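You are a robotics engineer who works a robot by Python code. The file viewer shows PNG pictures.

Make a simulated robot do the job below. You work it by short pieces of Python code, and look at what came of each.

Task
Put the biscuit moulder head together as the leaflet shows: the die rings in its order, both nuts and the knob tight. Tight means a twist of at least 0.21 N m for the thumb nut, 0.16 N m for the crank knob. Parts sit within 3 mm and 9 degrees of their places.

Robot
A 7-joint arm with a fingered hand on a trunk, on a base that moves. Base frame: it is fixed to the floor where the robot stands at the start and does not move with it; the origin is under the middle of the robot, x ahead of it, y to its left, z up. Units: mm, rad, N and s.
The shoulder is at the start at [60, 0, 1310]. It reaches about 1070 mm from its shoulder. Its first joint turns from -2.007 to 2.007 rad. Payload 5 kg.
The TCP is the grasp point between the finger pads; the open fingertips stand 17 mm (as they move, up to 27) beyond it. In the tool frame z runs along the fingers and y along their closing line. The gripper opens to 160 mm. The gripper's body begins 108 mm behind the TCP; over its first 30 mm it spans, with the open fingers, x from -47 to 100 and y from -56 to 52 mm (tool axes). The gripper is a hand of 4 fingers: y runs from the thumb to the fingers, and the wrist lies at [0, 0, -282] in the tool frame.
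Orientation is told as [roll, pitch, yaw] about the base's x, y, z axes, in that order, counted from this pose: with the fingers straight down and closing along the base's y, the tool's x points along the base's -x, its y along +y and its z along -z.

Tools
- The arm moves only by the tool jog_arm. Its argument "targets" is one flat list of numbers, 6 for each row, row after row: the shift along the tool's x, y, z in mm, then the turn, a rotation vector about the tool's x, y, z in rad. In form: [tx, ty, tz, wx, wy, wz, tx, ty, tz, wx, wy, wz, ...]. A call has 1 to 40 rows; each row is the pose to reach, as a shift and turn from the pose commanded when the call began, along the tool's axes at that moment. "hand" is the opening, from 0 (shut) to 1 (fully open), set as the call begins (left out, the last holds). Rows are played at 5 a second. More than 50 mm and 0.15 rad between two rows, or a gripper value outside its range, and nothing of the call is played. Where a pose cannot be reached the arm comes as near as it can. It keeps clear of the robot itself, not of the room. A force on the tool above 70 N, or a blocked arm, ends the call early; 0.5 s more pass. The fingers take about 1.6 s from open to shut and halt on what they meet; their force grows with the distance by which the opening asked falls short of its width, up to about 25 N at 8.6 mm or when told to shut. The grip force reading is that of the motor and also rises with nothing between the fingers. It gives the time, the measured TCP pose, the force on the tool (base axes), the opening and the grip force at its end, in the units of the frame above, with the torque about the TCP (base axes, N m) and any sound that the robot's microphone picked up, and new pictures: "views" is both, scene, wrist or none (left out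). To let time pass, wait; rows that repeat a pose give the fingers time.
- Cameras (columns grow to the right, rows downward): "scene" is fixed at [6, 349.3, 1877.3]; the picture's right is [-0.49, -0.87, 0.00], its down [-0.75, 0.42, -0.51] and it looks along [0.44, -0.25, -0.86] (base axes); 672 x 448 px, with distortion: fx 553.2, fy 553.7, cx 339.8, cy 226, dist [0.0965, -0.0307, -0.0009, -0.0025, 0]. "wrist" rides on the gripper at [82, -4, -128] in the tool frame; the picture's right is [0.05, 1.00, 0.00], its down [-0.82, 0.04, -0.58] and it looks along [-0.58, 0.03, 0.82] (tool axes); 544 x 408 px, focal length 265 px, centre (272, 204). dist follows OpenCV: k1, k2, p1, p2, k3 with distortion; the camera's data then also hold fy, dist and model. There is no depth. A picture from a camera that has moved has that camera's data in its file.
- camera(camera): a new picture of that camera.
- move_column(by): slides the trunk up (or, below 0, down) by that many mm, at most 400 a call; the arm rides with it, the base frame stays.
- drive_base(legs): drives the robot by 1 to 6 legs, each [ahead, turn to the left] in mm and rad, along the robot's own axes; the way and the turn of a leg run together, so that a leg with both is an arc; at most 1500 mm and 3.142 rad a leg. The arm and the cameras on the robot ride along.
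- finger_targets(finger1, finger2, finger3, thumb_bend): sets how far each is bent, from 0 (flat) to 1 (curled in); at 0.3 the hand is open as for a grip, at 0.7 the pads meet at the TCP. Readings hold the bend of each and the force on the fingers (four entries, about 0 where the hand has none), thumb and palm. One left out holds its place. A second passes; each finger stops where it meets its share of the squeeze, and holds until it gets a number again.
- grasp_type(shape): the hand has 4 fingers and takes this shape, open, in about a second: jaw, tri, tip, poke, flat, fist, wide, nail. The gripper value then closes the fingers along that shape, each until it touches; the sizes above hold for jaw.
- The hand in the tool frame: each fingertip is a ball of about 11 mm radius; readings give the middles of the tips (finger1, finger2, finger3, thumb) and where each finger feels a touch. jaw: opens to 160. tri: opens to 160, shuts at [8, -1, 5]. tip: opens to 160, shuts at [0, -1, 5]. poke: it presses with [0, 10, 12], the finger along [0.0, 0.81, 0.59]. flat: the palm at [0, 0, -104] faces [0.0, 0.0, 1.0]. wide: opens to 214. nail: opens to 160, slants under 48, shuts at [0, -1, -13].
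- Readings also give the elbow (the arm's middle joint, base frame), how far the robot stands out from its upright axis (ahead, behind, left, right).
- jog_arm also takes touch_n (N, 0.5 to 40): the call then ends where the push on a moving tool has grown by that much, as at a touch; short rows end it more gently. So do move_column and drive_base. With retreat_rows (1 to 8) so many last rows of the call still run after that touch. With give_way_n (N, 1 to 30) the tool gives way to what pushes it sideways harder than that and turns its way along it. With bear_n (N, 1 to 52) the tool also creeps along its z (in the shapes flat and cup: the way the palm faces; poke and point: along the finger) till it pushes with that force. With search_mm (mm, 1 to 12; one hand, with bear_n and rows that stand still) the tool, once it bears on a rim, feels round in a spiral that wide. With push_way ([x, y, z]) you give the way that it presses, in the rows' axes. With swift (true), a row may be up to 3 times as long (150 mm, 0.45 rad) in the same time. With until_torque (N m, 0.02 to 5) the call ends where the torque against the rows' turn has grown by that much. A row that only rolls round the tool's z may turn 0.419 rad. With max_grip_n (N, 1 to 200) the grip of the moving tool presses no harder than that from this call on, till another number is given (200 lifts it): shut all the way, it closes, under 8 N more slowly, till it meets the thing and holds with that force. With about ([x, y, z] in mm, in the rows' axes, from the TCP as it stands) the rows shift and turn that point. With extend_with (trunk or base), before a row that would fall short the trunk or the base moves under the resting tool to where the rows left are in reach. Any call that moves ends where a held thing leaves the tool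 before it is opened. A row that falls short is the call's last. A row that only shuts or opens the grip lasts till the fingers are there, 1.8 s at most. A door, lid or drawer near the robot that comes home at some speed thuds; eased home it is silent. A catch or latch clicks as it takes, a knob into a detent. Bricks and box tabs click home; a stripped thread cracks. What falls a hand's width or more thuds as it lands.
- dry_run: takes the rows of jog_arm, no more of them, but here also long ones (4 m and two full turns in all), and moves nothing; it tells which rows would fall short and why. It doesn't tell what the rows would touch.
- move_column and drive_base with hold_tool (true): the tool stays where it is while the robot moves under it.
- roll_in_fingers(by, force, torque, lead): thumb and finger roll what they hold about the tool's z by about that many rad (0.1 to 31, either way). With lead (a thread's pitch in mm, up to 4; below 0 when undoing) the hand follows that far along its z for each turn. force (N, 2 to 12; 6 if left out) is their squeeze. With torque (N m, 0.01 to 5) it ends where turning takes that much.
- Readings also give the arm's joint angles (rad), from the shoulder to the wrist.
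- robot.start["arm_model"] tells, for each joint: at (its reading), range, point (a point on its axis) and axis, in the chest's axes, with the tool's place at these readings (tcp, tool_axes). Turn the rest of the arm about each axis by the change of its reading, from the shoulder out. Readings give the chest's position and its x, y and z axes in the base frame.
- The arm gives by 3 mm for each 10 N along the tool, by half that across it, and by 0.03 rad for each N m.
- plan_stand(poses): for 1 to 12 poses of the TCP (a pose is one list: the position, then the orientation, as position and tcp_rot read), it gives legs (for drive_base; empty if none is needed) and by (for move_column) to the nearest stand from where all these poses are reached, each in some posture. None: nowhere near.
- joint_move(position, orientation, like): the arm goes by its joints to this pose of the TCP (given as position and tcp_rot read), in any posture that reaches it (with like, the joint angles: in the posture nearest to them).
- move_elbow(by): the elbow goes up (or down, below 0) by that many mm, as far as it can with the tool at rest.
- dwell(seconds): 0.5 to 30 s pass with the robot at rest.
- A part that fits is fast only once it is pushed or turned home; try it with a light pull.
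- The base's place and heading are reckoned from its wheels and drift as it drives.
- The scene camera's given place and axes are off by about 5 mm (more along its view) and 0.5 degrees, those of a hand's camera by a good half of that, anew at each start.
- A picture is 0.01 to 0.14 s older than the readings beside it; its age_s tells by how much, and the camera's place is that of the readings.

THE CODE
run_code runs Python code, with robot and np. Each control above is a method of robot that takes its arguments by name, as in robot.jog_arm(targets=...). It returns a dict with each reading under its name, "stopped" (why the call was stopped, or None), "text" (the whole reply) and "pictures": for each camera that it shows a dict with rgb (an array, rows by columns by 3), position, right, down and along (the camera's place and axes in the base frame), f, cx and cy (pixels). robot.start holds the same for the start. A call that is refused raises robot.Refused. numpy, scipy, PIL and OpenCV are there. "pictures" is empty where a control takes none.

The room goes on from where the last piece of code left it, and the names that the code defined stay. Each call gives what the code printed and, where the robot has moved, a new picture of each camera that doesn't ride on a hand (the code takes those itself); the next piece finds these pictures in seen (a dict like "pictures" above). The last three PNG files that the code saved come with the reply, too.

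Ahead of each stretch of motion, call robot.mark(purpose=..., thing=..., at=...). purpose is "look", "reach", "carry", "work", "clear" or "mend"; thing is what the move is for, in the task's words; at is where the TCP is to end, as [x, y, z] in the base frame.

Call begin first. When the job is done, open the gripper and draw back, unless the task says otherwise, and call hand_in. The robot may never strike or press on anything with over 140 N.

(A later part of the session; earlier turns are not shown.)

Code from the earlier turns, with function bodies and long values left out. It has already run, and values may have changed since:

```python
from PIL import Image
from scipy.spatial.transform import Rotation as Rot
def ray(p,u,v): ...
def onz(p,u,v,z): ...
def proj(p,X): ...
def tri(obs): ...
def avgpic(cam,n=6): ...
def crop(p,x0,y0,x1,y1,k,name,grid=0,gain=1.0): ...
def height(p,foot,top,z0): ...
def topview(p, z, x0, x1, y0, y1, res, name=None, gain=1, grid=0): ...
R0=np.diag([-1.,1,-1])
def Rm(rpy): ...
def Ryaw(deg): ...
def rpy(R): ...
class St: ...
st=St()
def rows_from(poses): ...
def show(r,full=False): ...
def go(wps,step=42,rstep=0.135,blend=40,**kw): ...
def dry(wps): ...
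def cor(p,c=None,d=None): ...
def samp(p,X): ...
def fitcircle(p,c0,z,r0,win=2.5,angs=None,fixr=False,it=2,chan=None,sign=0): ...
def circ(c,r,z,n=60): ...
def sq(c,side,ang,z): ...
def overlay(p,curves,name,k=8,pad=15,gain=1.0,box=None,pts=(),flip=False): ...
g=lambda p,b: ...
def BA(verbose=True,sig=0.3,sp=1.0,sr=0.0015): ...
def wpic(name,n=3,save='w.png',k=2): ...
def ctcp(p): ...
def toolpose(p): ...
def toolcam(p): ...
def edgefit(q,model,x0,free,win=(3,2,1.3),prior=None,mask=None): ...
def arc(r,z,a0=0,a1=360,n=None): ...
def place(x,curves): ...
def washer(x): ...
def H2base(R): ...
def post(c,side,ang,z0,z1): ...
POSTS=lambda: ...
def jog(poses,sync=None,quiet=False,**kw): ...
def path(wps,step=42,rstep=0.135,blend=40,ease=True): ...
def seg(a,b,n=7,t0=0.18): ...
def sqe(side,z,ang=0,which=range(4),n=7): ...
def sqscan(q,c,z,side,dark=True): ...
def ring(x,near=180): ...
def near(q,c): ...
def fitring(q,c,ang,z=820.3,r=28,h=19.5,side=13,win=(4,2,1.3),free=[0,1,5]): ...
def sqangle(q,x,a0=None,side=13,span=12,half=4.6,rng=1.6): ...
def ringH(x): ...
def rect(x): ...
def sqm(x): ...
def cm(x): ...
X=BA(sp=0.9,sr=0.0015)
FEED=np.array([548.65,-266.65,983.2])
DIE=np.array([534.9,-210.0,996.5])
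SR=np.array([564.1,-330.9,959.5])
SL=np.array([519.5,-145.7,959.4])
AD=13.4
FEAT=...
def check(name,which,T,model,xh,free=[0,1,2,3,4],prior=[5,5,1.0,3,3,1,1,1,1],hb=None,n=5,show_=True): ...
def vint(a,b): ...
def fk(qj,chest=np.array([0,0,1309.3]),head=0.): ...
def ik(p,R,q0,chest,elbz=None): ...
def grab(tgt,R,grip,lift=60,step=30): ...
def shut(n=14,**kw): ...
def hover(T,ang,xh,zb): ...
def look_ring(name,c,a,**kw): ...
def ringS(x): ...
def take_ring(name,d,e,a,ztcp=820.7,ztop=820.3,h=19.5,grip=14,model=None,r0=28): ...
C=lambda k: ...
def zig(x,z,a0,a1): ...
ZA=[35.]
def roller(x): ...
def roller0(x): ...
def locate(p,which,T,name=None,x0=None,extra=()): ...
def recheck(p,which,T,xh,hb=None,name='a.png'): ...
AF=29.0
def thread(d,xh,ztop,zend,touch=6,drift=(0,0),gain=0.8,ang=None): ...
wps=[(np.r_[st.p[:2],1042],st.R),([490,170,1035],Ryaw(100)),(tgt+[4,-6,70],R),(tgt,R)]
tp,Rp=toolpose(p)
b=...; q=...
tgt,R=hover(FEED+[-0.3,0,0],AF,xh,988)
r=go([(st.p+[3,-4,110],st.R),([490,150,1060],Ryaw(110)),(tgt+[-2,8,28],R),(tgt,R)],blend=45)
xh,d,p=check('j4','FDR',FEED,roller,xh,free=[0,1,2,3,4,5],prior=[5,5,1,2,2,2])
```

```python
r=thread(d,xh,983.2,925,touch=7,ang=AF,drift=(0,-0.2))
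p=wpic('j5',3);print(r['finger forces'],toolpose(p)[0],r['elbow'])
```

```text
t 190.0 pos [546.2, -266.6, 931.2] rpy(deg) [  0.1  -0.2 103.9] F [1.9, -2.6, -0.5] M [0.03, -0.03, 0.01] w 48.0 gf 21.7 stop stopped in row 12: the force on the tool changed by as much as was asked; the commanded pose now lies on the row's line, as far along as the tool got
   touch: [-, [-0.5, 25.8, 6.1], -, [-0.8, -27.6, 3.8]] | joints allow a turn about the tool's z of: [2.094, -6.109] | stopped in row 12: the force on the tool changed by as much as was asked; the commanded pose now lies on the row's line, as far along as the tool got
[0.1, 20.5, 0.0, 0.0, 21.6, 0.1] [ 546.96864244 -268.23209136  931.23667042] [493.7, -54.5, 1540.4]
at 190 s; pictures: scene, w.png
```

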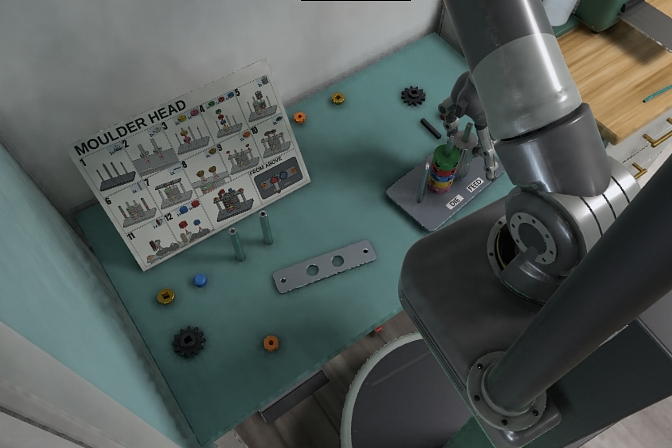

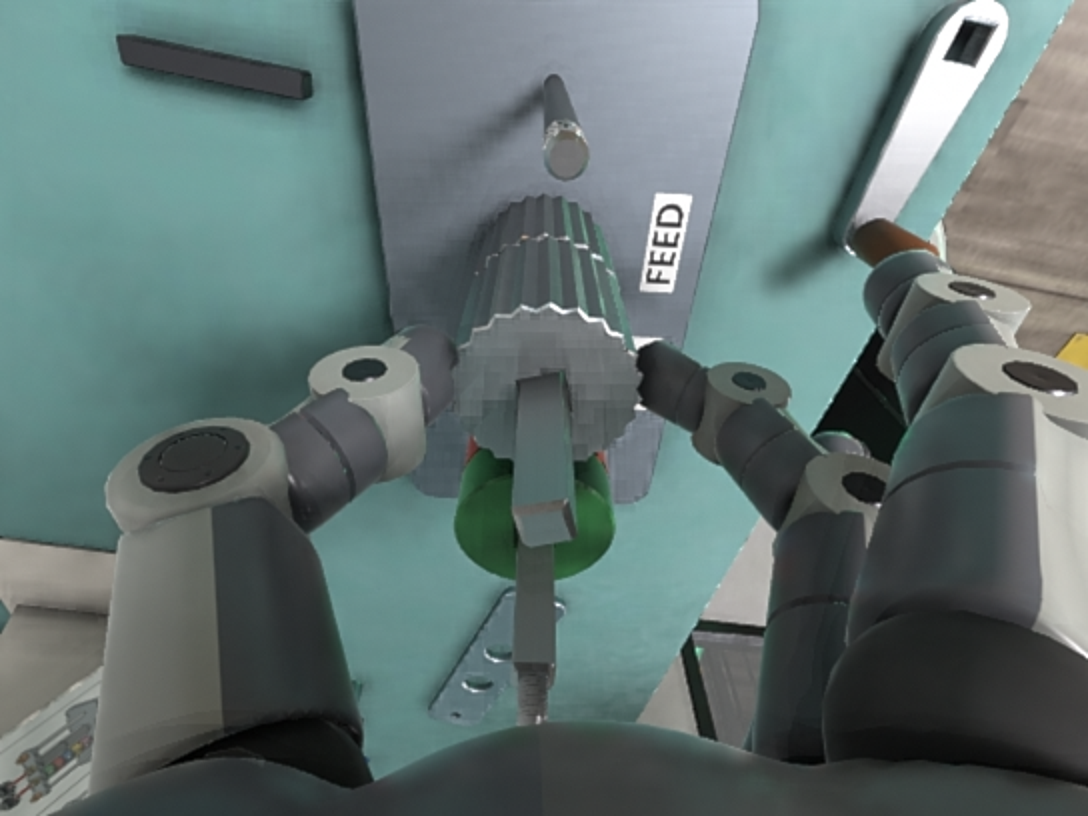

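```python
robot.mark(purpose='clear',thing='feed roller (near)',at=[548,-267,1030])
r=jog([(st.p,st.R)],hand=70/160)
robot.mark(purpose='reach',thing='spacer tube (first)',at=[601,195,913])
R=Ryaw(103.4);tgt=np.r_[600.5,195,945]-R@np.array([0,-1,0])
r=go([(np.r_[st.p[:2],1042],R),([585,90,1030],R),(tgt+[0,-4,35],R),(tgt,R)],blend=35)
p=wpic('k1',5);q=cor(p);tp,Rp=toolpose(p);print(tp,r['joint angles'],r['elbow'])
crop(p,220,90,330,230,9,'a.png',10,1.2)
```

```text
t 191.4 pos [546.0, -265.5, 930.9] rpy(deg) [  0.1  -0.2 103.9] F [0.2, -0.2, 0.1] M [-0.03, -0.01, -0.01] w 70.0 gf 0.0 stop None
   mean force: [0.67, -0.89, 0.3] | joints allow a turn about the tool's z of: [2.094, -6.109]
t 195.3 pos [599.3, 197.3, 947.7] rpy(deg) [  0.   -0.1 103.2] F [-0.7, 0.1, -0.5] M [-0.01, 0.0, 0.02] w 70.3 gf 0.0 stop None
   joints allow a turn about the tool's z of: [0.873, -6.283]
[598.00746844 195.90021188 947.27827647] [-1.182, 0.97, -0.784, 1.955, 0.874, 0.836, 2.395] [328.7, 240.1, 1512.2]
at 195 s; pictures: scene, w.png, a.png
```

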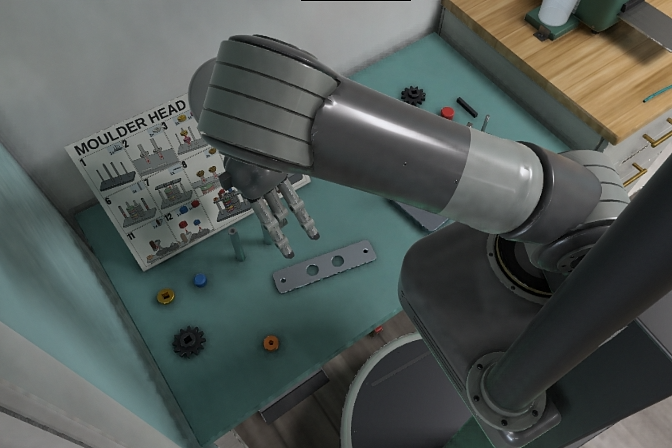

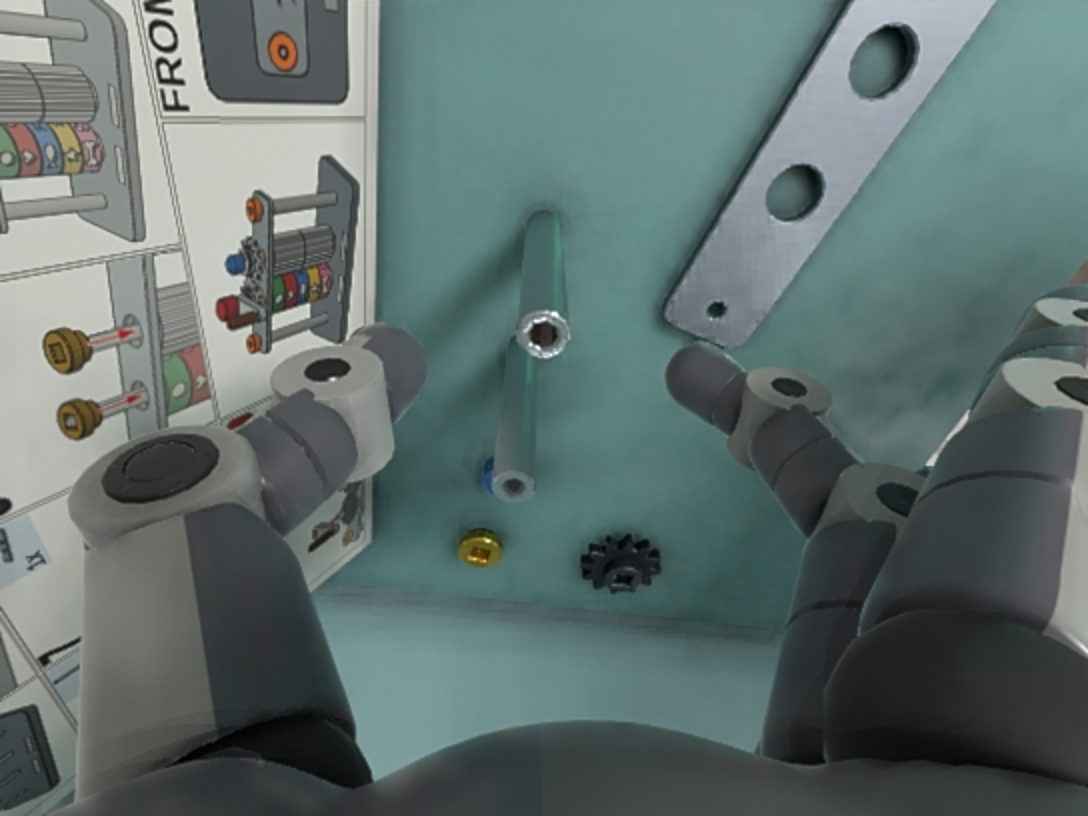

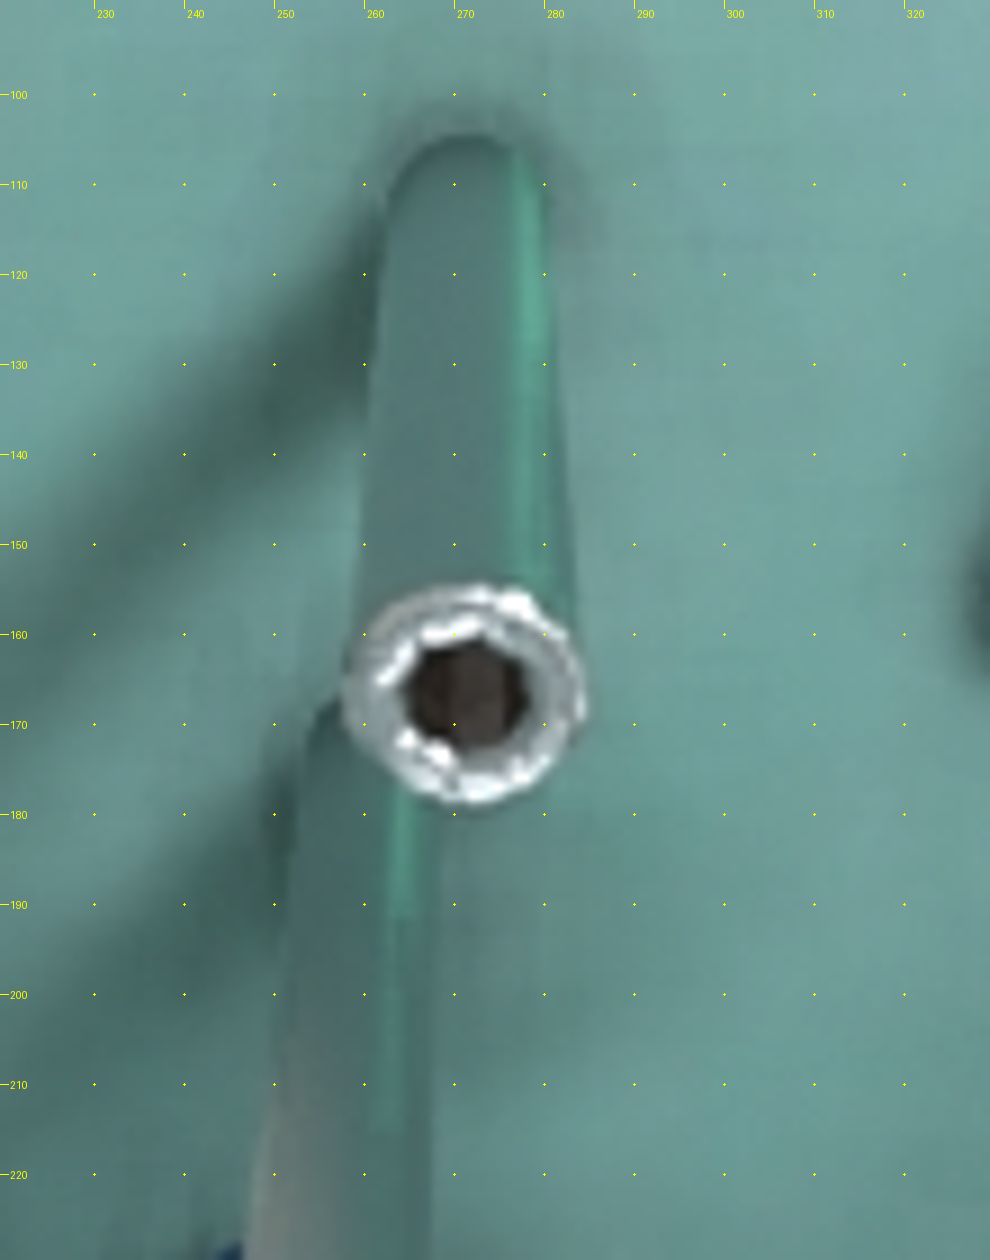

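```python
def tube(x):
    r,h=x[6],x[8];sil=[]
    for a in (96.3,263.7):
        c_,s_=r*np.cos(np.radians(a)),r*np.sin(np.radians(a));sil.append(seg([c_,s_,-22],[c_,s_,-h],20,0.03))
    return place(x,[arc(r-0.3,0,-65,65,17),arc(r-0.3,0,115,245,17),arc(r,-h+0.5,110,250,21)]+sil)
q=toolcam(p);x0=np.r_[H2base(Rp).T@(np.array([600.5,195.3,918.2])-tp),0,0,0,9,9,118.5]
xt,inf=edgefit(q,tube,x0,[0,1,6,8],win=(4,2,1.3));print(xt.round(2),inf);overlay(q,tube(xt),'a.png',k=8)
d=H2base(Rp)@np.r_[xt[0],xt[1]+1,0];print(d)
r=go([(np.r_[(st.p+d)[:2],910],st.R)],step=15,hand=36/160)
p=wpic('k2',5,save=None);q=toolcam(p);tp,Rp=toolpose(p)
xt[:3]=[0,-1,918.2-tp[2]];xt,inf=edgefit(q,tube,xt,[0,1],win=(4,2,1.3));print(xt.round(2),inf,r['fingertips']);overlay(q,tube(xt),'b.png',k=7,pad=45)
```

```text
[ -1.47  -2.   -29.07   0.     0.     0.     9.02   9.   118.66] {'n': 94, 'N': 95, 'good': 0.82, 'rms': 0.46}
[ 1.3144365  -1.20009804 -0.00369879]
t 196.8 pos [598.6, 195.1, 912.2] rpy(deg) [  0.   -0.2 103.2] F [0.3, -0.3, -0.3] M [0.02, 0.01, 0.01] w 34.2 gf 0.1 stop None
   joints allow a turn about the tool's z of: [0.873, -6.283]
[ -0.41  -0.02   7.02   0.     0.     0.     9.02   9.   118.66] {'n': 95, 'N': 95, 'good': 0.63, 'rms': 0.6} [[29.5, 121.5, -11.9], [0.0, 27.0, 6.0], [-30.3, 121.2, -12.0], [0.1, -29.9, 3.9]]
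at 197 s; pictures: scene, a.png, b.png
```

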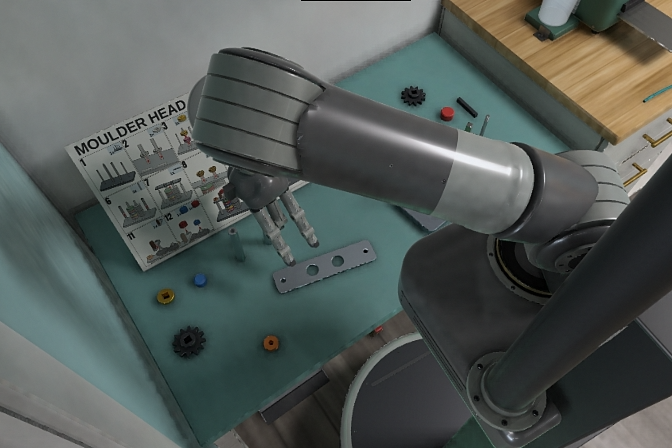

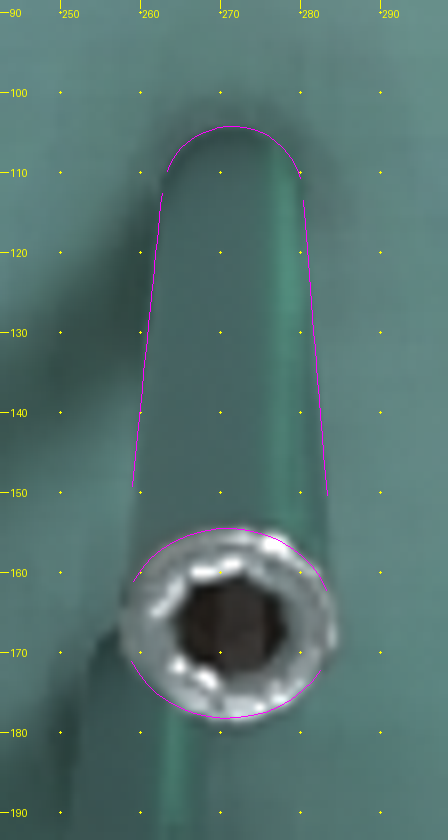

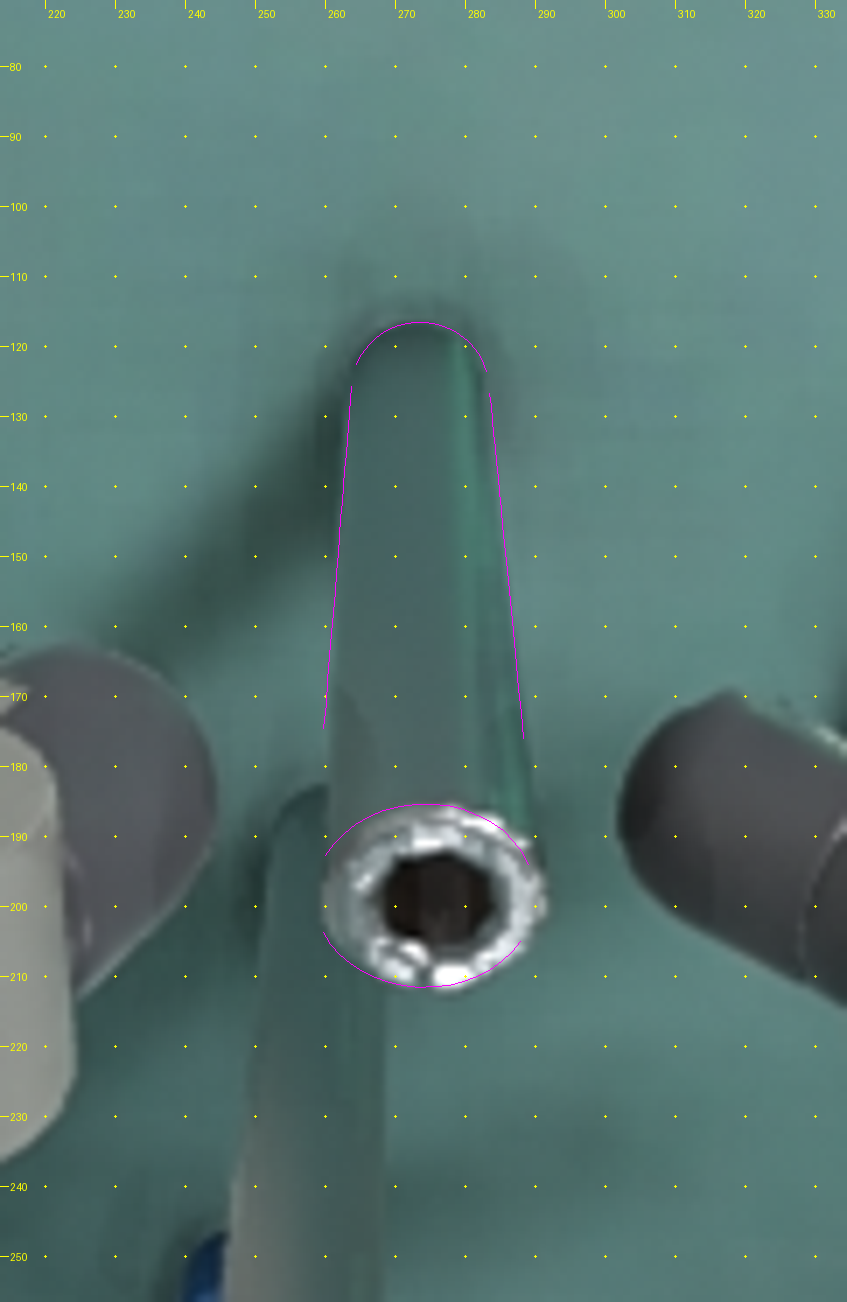

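```python
r=shut(14)
p=wpic('k3',5,save=None);q=toolcam(p)
xh,inf=edgefit(q,tube,xt,[0,1,3,4],win=(4,2,1.3));print(xh.round(2),inf)
if r['finger_force']>8 and inf['good']>0.6:
    robot.mark(purpose='carry',thing='spacer tube (first)',at=[564,-331,928])
    R=Ryaw(103.4);tgt=np.r_[SR[:2],965]-H2base(R)@place(xh,[np.array([[0,0,-xh[8]]])])[0][0]
    r=go([(st.p+[0,-4,70],st.R),([600,-60,1125],R),(tgt+[14,30,45],R),(tgt+[0,0,18],R),(tgt,R)],blend=45)
    xh,d,p=check('k4','FD',SR,tube,xh,free=[0,1,2,3,4],prior=[5,5,0.7,3,3])
    Image.fromarray(p['rgb']).resize((1088,816),Image.BICUBIC).save('w.png')
```

```text
t 198.5 pos [598.7, 195.1, 912.1] rpy(deg) [  0.   -0.2 103.2] F [-0.5, 0.7, -0.9] M [0.01, 0.02, 0.01] w 12.3 gf 14.2 stop None
   mean force: [0.02, 0.11, -0.01] | touch: [-, [1.3, 9.3, 7.0], -, [-1.6, -8.2, 4.6]] | joints allow a turn about the tool's z of: [0.873, -6.283]
[[29.9, 106.7, -1.0], [0.3, 16.4, 5.4], [-30.0, 109.9, -3.3], [0.5, -17.5, 3.5]] [0.0, 12.8, 0.0, 0.1, 12.8, 0.1]
[  0.26   0.24   7.02  -1.07   0.2    0.     9.02   9.   118.66] {'n': 93, 'N': 95, 'good': 0.84, 'rms': 0.45}
t 202.5 pos [561.6, -331.8, 1076.9] rpy(deg) [ -0.1  -0.2 103.3] F [-0.2, -1.1, 0.0] M [-0.01, 0.02, 0.03] w 11.8 gf 14.7 stop None
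   touch: [-, [1.4, 8.8, 6.8], -, [-1.3, -7.9, 3.7]] | joints allow a turn about the tool's z of: [2.967, -5.76]
hand [-0.23  0.46  7.78 -1.97  0.45  0.  ] {'n': 95, 'N': 95, 'good': 0.62, 'rms': 0.62} | base [-0.26 -1.88  0.05  0.    0.   -0.02] {'n': 70, 'N': 80, 'good': 0.86, 'rms': 0.39}
bottom middle - target: base [1.43 0.48 5.52] H [ 0.15 -1.51  5.52] tcp-cmd [-0.7 -1.1 -0.7] tilt [ -0.06  -0.12 103.43]
at 203 s; pictures: scene, a.png, w.png
```

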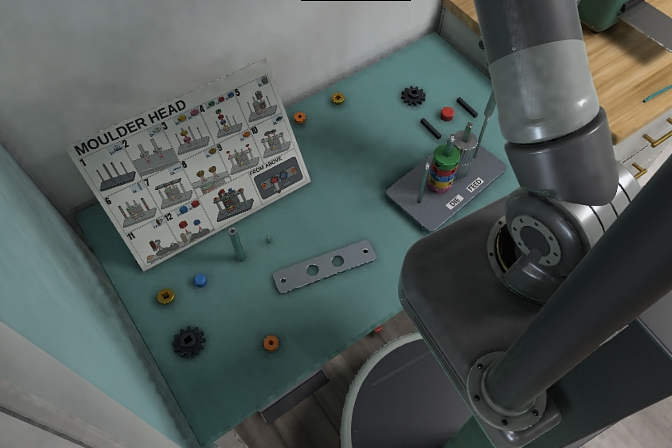

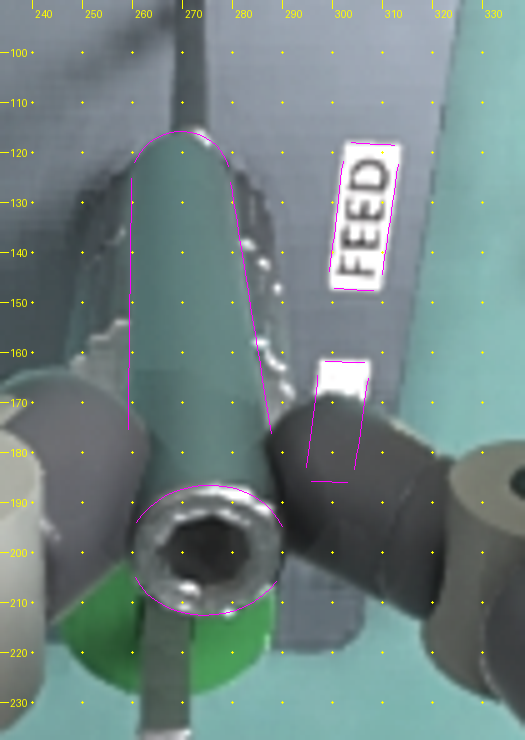

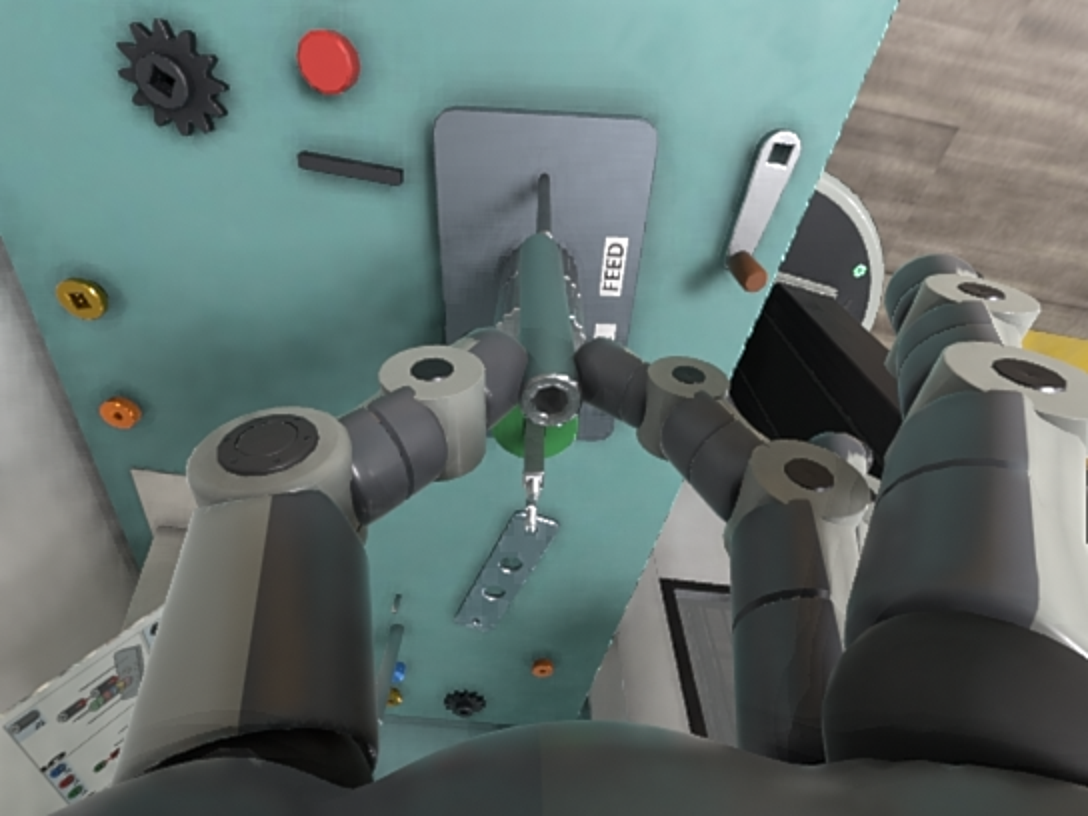

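```python
def level(xh,d,dz=0,ang=None,tilt=True):
    """hand pose that stands the held part upright with its bottom middle moved by d"""
    Hb=H2base(st.R);b=place(xh,[np.array([[0,0,-xh[8]]])])[0][0];B=st.p+Hb@b+np.r_[d[0],d[1],dz]
    Rp=Rot.from_euler('zxy',[0,xh[3],xh[4]],degrees=True).as_matrix() if tilt else np.eye(3)
    yaw=np.degrees(rpy(st.R)[2]) if ang is None else ang-xh[5]
    Hn=Rot.from_euler('z',yaw,degrees=True).as_matrix()@Rp.T
    return B-Hn@b,Hn@R0
tgt,R=level(xh,d,-3)
r=go([(tgt,R)],step=5)
xh,d,p=check('k5','F',SR,tube,xh,free=[0,1,2,3,4],prior=[5,5,0.7,3,3],n=8,show_=False)
tp,Rp=toolpose(p);Ta,xx,_=locate(p,'F',SR)
overlay(cor(p),[c@H2base(Rp).T+tp for c in tube(xh)]+[circ(Ta,4,959.5),circ(Ta,4,817)],'a.png',k=14,box=(245,80,300,165),gain=1.3)
```

```text
t 203.5 pos [565.5, -332.2, 1073.6] rpy(deg) [  2.2  -0.4 103.2] F [-0.7, 0.0, 0.1] M [-0.01, 0.02, 0.0] w 11.8 gf 14.2 stop None
   touch: [-, [0.6, 9.7, 5.5], -, [-1.0, -8.1, 3.8]] | joints allow a turn about the tool's z of: [2.967, -5.585]
hand [-0.34  0.43  7.92 -2.26  0.24  0.  ] {'n': 94, 'N': 95, 'good': 0.69, 'rms': 0.57} | base [-1.75 -0.05  0.03  0.    0.   -0.  ] {'n': 40, 'N': 40, 'good': 1.0, 'rms': 0.2}
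bottom middle - target: base [ 0.78 -0.38  2.85] H [-0.52 -0.56  2.88] tcp-cmd [-1.6  0.2 -0.6] tilt [  2.13  -0.47 103.36]
at 204 s; pictures: scene, a.png
```

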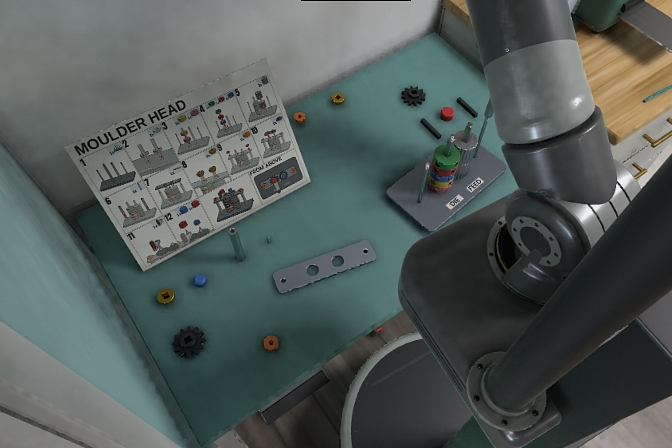

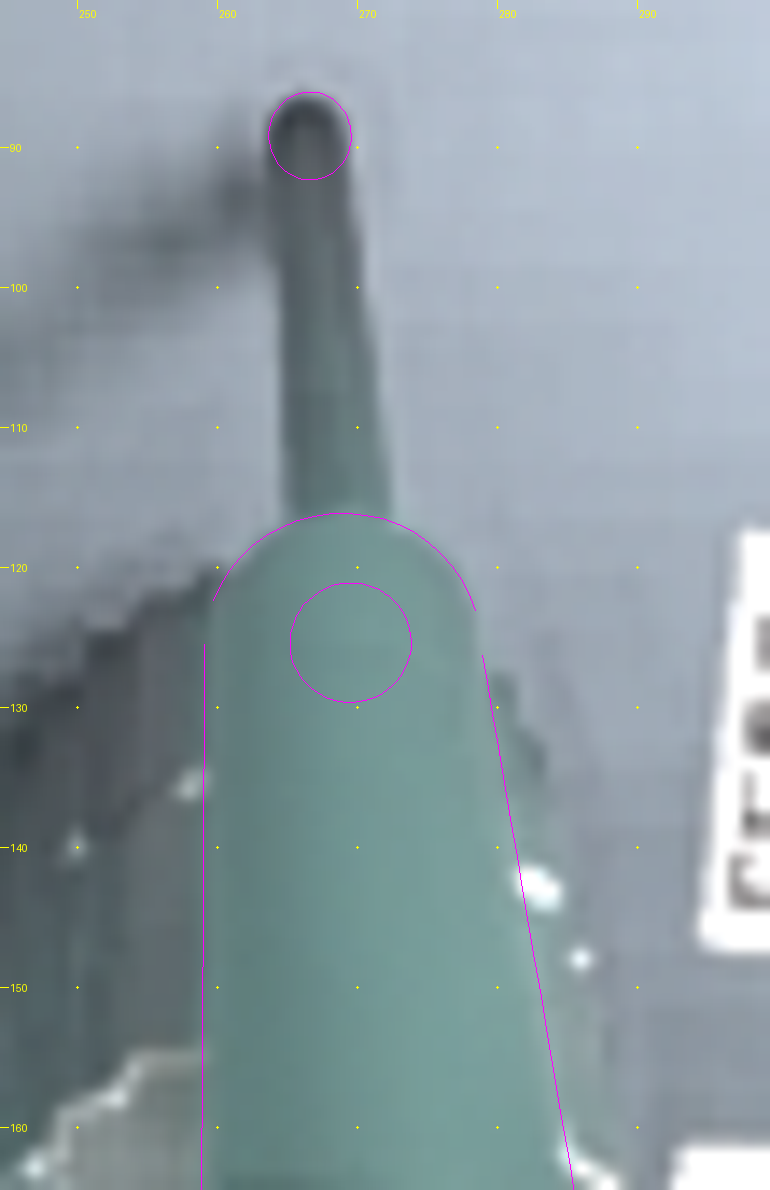

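```python
r=thread(d,xh,959.5,924,touch=4,gain=0.7)
p=wpic('k6',3);print(r['finger forces'],toolpose(p)[0])
```

```text
t 210.6 pos [562.9, -331.2, 928.3] rpy(deg) [  2.2  -0.6 103.4] F [-0.5, -0.1, 1.3] M [0.02, -0.04, 0.04] w 11.8 gf 14.2 stop stopped in row 13: the force on the tool changed by as much as was asked; the commanded pose now lies on the row's line, as far along as the tool got
   touch: [-, [-0.8, 8.7, 6.3], -, [-0.6, -7.4, 4.0]] | joints allow a turn about the tool's z of: [2.094, -5.934] | stopped in row 13: the force on the tool changed by as much as was asked; the commanded pose now lies on the row's line, as far along as the tool got
[0.1, 13.0, 0.0, 0.0, 12.9, 0.0] [ 565.16368664 -331.31260278  929.20306454]
at 211 s; pictures: scene, w.png
```

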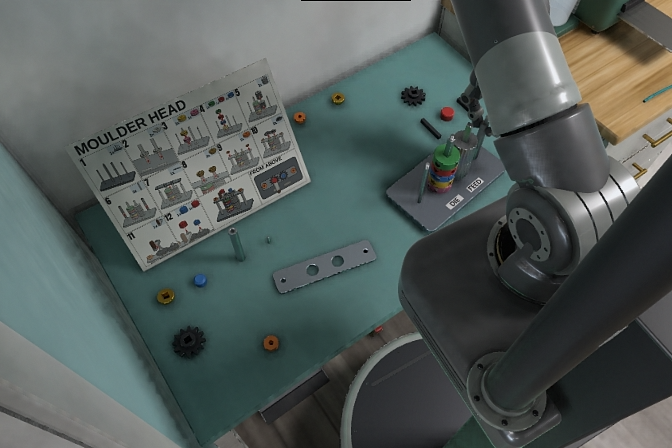

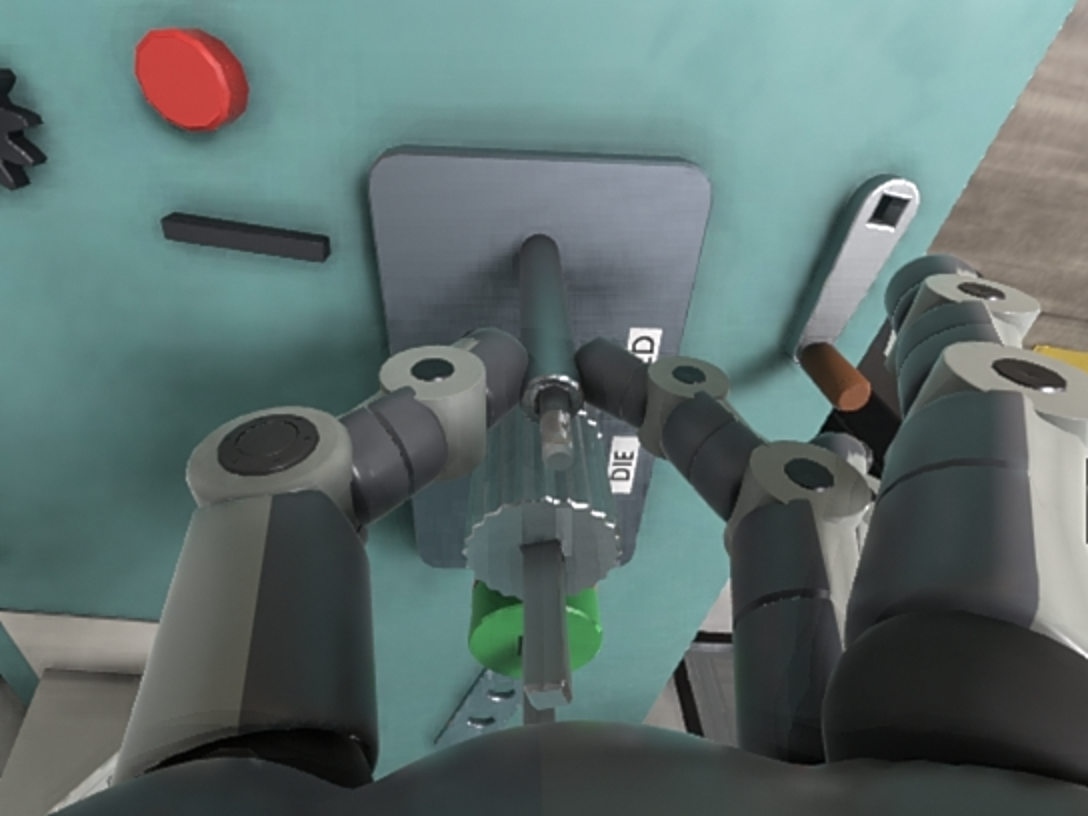

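```python
robot.mark(purpose='clear',thing='spacer tube (first)',at=[564,-331,1030])
r=jog([(st.p,st.R)],hand=38/160)
robot.mark(purpose='reach',thing='spacer tube (second)',at=[593,265,911])
R=Rot.from_euler('z',103.4,degrees=True).as_matrix()@Rot.from_euler('x',2.2,degrees=True).as_matrix()@R0
tgt=np.r_[592.9,264.7,940]-R@np.array([0,-0.5,-7])*[1,1,0]
r=go([(np.r_[st.p[:2],1042],R),([585,150,1025],R),(tgt+[0,-4,35],R),(tgt,R)],blend=35)
p=wpic('l1',5);q=toolcam(p);tp,Rp=toolpose(p);print(tp,r['joint angles'],r['elbow'])
x0=np.r_[H2base(Rp).T@(np.array([592.9,264.7,918.5])-tp),-2.2,0,0,9,9,118.6]
xt,inf=edgefit(q,tube,x0,[0,1],win=(4,2,1.3));print(xt.round(2),inf);overlay(q,tube(xt),'a.png',k=8)
```

```text
t 212.2 pos [562.9, -331.3, 927.9] rpy(deg) [  2.2  -0.6 103.4] F [-1.2, 0.4, -0.4] M [0.02, 0.01, 0.0] w 37.6 gf 0.0 stop None
   mean force: [-0.14, -0.06, 0.61] | joints allow a turn about the tool's z of: [2.094, -5.934]
t 216.5 pos [590.7, 265.7, 941.6] rpy(deg) [  2.2  -0.1 103.3] F [-0.7, 1.2, -0.7] M [-0.02, -0.02, 0.0] w 37.7 gf 0.1 stop None
   joints allow a turn about the tool's z of: [0.873, -6.283]
[590.67553732 265.5380674  941.82174581] [-1.257, 1.042, -0.785, 1.806, 0.787, 0.953, 2.562] [309.0, 262.6, 1490.5]
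[ -1.4   -2.63 -23.23  -2.2    0.     0.     9.     9.   118.6 ] {'n': 95, 'N': 95, 'good': 0.89, 'rms': 0.36}
at 217 s; pictures: scene, w.png, a.png
```

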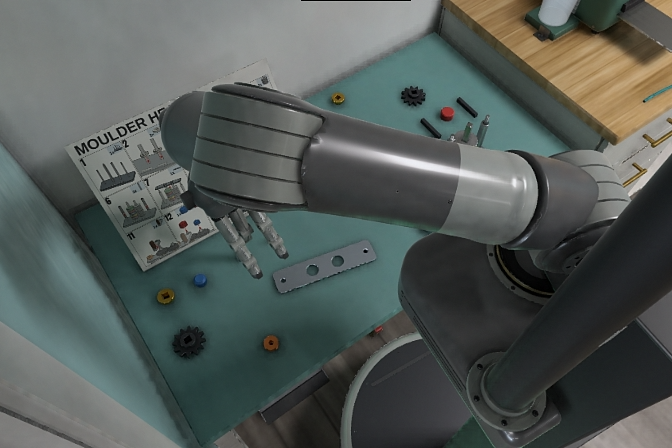

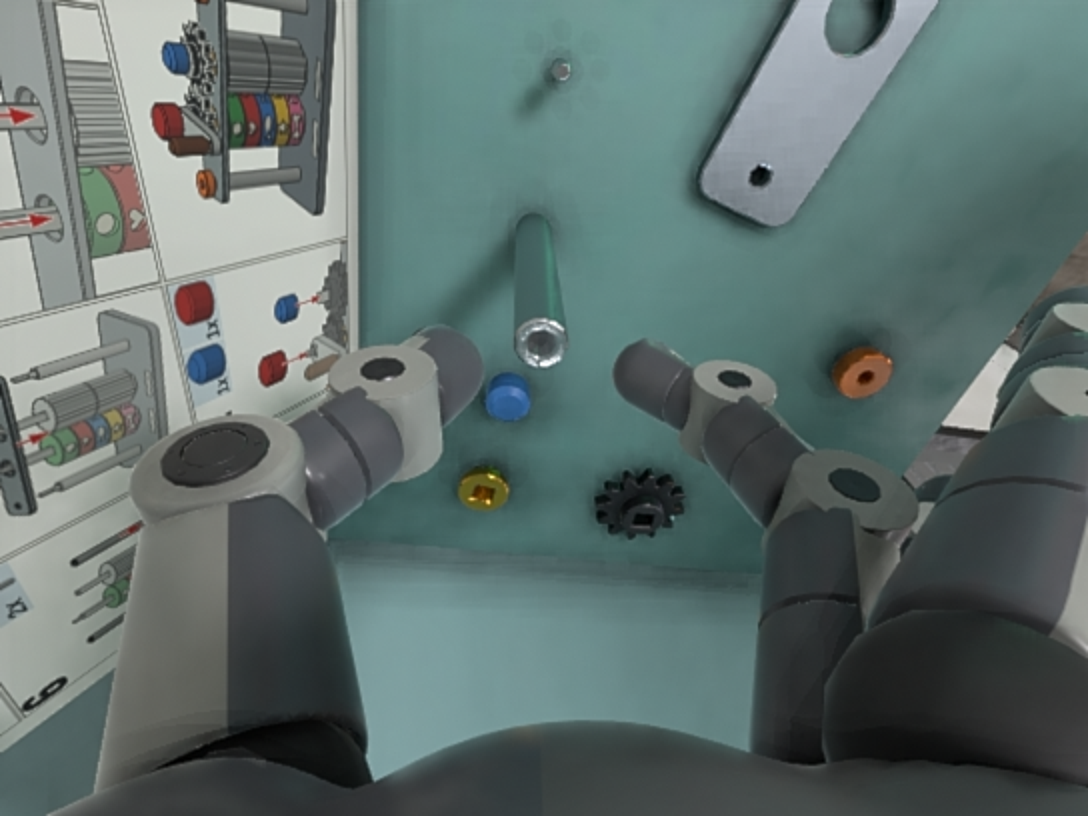

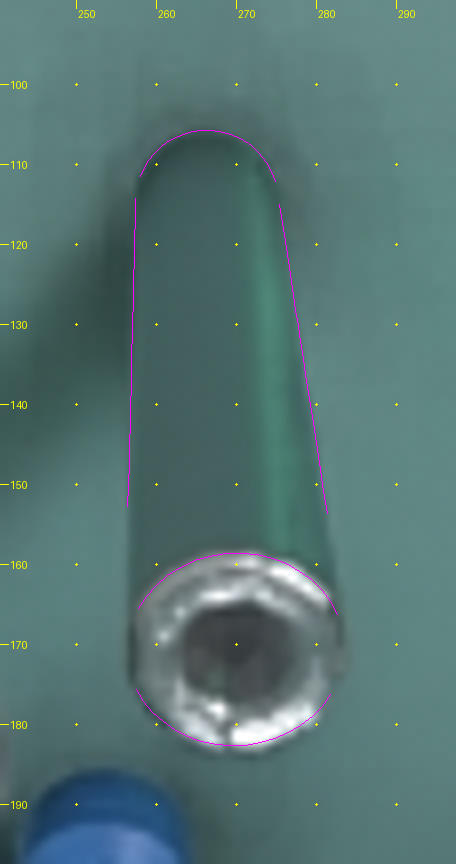

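```python
Hb=H2base(Rp);d=Hb@xt[:3]-Hb@np.array([0,-0.5,7]);print(d)
r=go([(np.r_[(st.p+d*0.8)[:2],909.5],st.R)],step=15)
p=wpic('l2',4,save=None);q=toolcam(p);tp,Rp=toolpose(p)
xt[:3]=[0,-0.5,918.5-tp[2]];xt,inf=edgefit(q,tube,xt,[0,1],win=(4,2,1.3));print(xt.round(2),inf)
assert np.hypot(xt[0],xt[1]+0.5)<2.2
r=shut(14)
p=wpic('l3',5,save=None);q=toolcam(p)
xh,inf=edgefit(q,tube,xt,[0,1,3,4],win=(4,2,1.3));print(xh.round(2),inf)
assert r['finger_force']>8 and inf['good']>0.6
robot.mark(purpose='carry',thing='spacer tube (second)',at=[520,-146,928])
R=st.R;tgt=np.r_[SL[:2]+[-0.5,-0.5],964]-H2base(R)@place(xh,[np.array([[0,0,-xh[8]]])])[0][0]
r=go([(st.p+[0,0,75],st.R),([545,20,1105],R),(tgt+[1,6,22],R),(tgt,R)],blend=40)
xh,d,p=check('l4','FDf',SL,tube,xh,free=[0,1,2,3,4],prior=[5,5,0.7,3,3],n=8)
```

```text
[  1.2649507   -1.06725311 -30.28945234]
t 217.8 pos [592.8, 264.1, 912.2] rpy(deg) [  2.1  -0.2 103.3] F [0.7, -1.1, -0.4] M [0.0, 0.0, 0.02] w 37.7 gf 0.0 stop None
   joints allow a turn about the tool's z of: [0.698, -6.283]
[ -0.06  -0.67   6.79  -2.2    0.     0.     9.     9.   118.6 ] {'n': 95, 'N': 95, 'good': 0.89, 'rms': 0.38}
t 219.7 pos [592.9, 264.1, 911.6] rpy(deg) [  2.1  -0.2 103.3] F [0.1, 0.2, -0.5] M [-0.01, -0.03, -0.02] w 10.9 gf 14.1 stop None
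   mean force: [-0.05, -0.05, -0.02] | touch: [-, [1.7, 7.4, 5.0], -, [-1.2, -9.9, 4.1]] | joints allow a turn about the tool's z of: [0.698, -6.283]
[[30.2, 111.6, -3.4], [-0.1, 14.0, 6.2], [-30.0, 107.8, -0.7], [0.0, -20.2, 3.7]] [0.0, 13.8, 0.0, 0.1, 13.7, 0.0]
[ -0.1   -1.55   6.79  -2.07   0.08   0.     9.     9.   118.6 ] {'n': 94, 'N': 95, 'good': 0.83, 'rms': 0.46}
t 223.2 pos [515.9, -147.1, 1078.5] rpy(deg) [  2.1  -0.3 103.3] F [0.2, 0.1, -0.5] M [0.01, 0.01, 0.0] w 11.0 gf 14.1 stop None
   touch: [-, [1.9, 7.4, 5.7], -, [-0.4, -10.6, 4.1]] | joints allow a turn about the tool's z of: [2.443, -6.283]
hand [-0.02 -1.33  6.66 -3.11  0.26  0.  ] {'n': 95, 'N': 95, 'good': 0.82, 'rms': 0.48} | base [ 0.37 -0.58 -0.06 -0.08  0.43  0.01] {'n': 54, 'N': 116, 'good': 0.93, 'rms': 0.3}
bottom middle - target: base [-0.46 -0.21  5.52] H [-0.08  0.7   5.5 ] tcp-cmd [-1.6 -0.9  1. ] tilt [  2.13  -0.21 103.35]
at 223 s; pictures: scene, a.png
```

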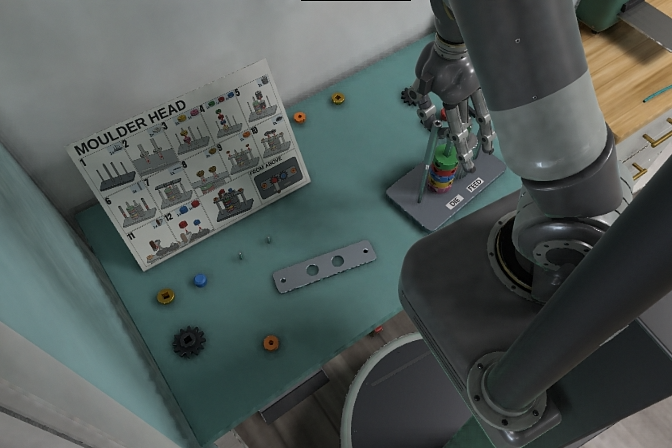

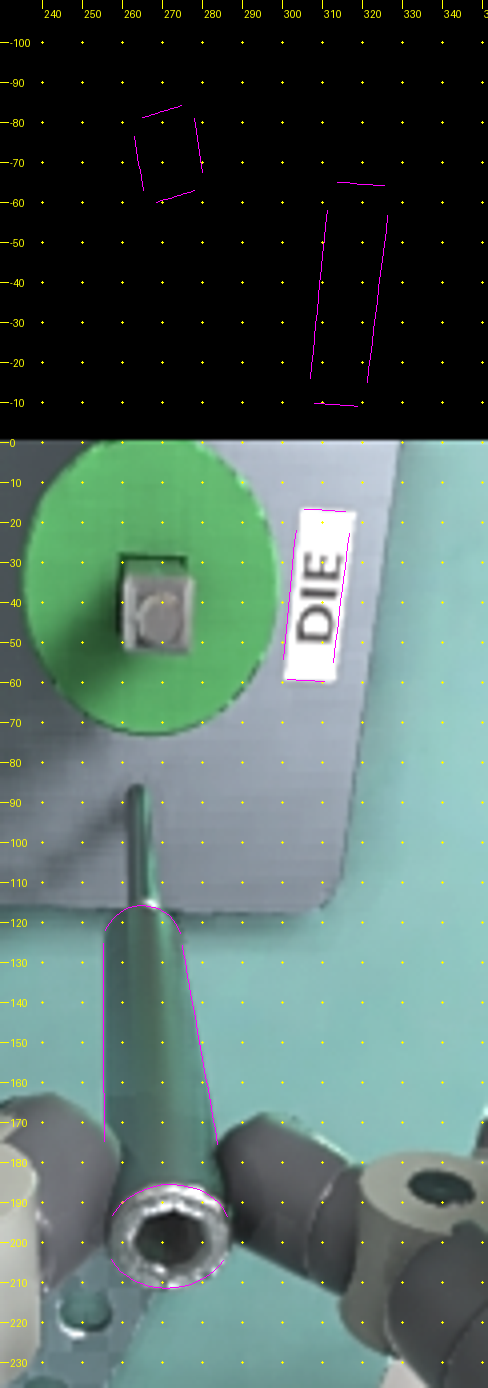

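```python
FEAT['d']=lambda:place(np.r_[DIE[:2],981.7,0,0,AD],sqe(12,0,n=9))
def studlines(c,q,z0=825,z1=905,r=3.5):
    a=near(q,c);return [seg([c[0]+r*np.cos(np.radians(a+s_)),c[1]+r*np.sin(np.radians(a+s_)),z0],[c[0]+r*np.cos(np.radians(a+s_)),c[1]+r*np.sin(np.radians(a+s_)),z1],12,0.02) for s_ in(87,-87)]
tp,Rp=toolpose(p);W=tp+H2base(Rp)@place(xh,[np.array([[0,0,-xh[8]]])])[0][0]
for w in ('D','Dd'):
    Ta,xx,inf=locate(p,w,SL);print(w,xx.round(2),inf,(W-Ta).round(2))
overlay(cor(p),[c@H2base(Rp).T+tp for c in tube(xh)]+[circ(Ta,4,959.5),circ(Ta,3.5,817)]+studlines(Ta,cor(p))+[c+xx[:3] for c in FEAT['d']()],'a.png',k=10,box=(235,15,325,150),gain=1.2)
```

```text
D [-0.7  -0.89 -0.01 -0.   -0.    0.  ] {'n': 40, 'N': 40, 'good': 1.0, 'rms': 0.17} [0.62 0.1  5.47]
Dd [-0.45 -0.9   0.08  0.    0.07 -0.  ] {'n': 76, 'N': 76, 'good': 0.95, 'rms': 0.31} [0.36 0.11 5.38]
at 223 s; pictures: a.png
```

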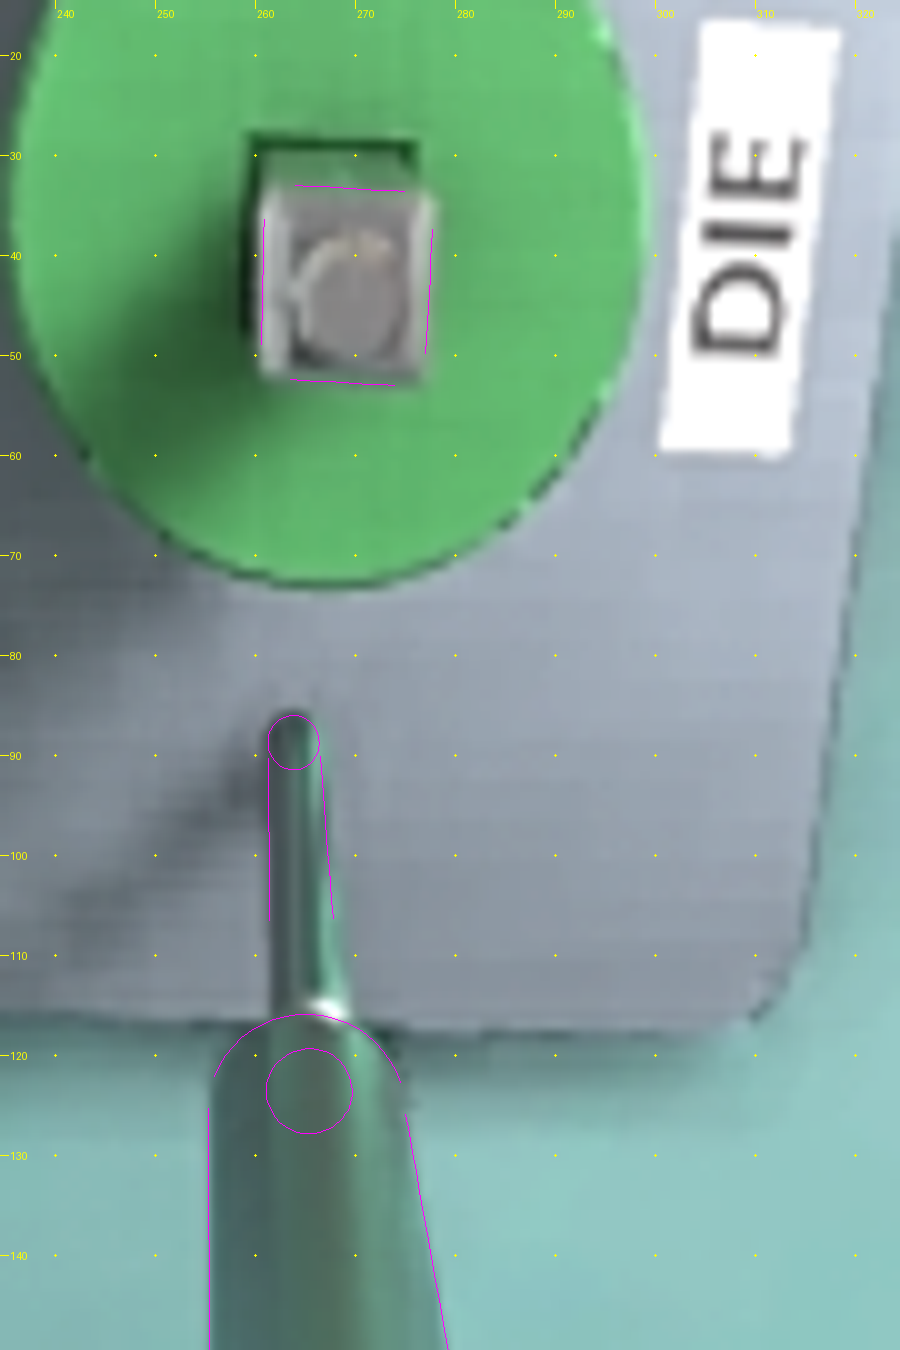

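```python
d=Ta-W+[0,-0.3,0]
tgt,R=level(xh,d,0)
zc=959.5+xh[8]-xh[2]
zs=[zc+3,zc+1,zc-0.5,zc-2.5,zc-6,zc-11]+list(np.arange(zc-31,935,-20))+[930,927,924]
r=jog([(np.r_[tgt[:2],z],R) for z in zs],touch_n=4)
p=wpic('l5',3);print(r['finger forces'],toolpose(p)[0])
```

```text
t 230.7 pos [517.2, -146.3, 928.4] rpy(deg) [  2.9  -0.5 103.2] F [-1.3, -0.4, 0.8] M [0.02, 0.0, -0.04] w 12.0 gf 14.3 stop stopped in row 15: the force on the tool changed by as much as was asked; the commanded pose now lies on the row's line, as far along as the tool got
   touch: [-, [0.4, 6.4, 4.9], -, [-0.9, -9.3, 3.4]] | joints allow a turn about the tool's z of: [1.745, -6.283] | stopped in row 15: the force on the tool changed by as much as was asked; the commanded pose now lies on the row's line, as far along as the tool got
[0.0, 15.2, 0.0, 0.1, 13.9, 0.1] [ 517.85805414 -145.9466289   928.48480038]
at 231 s; pictures: scene, w.png
```

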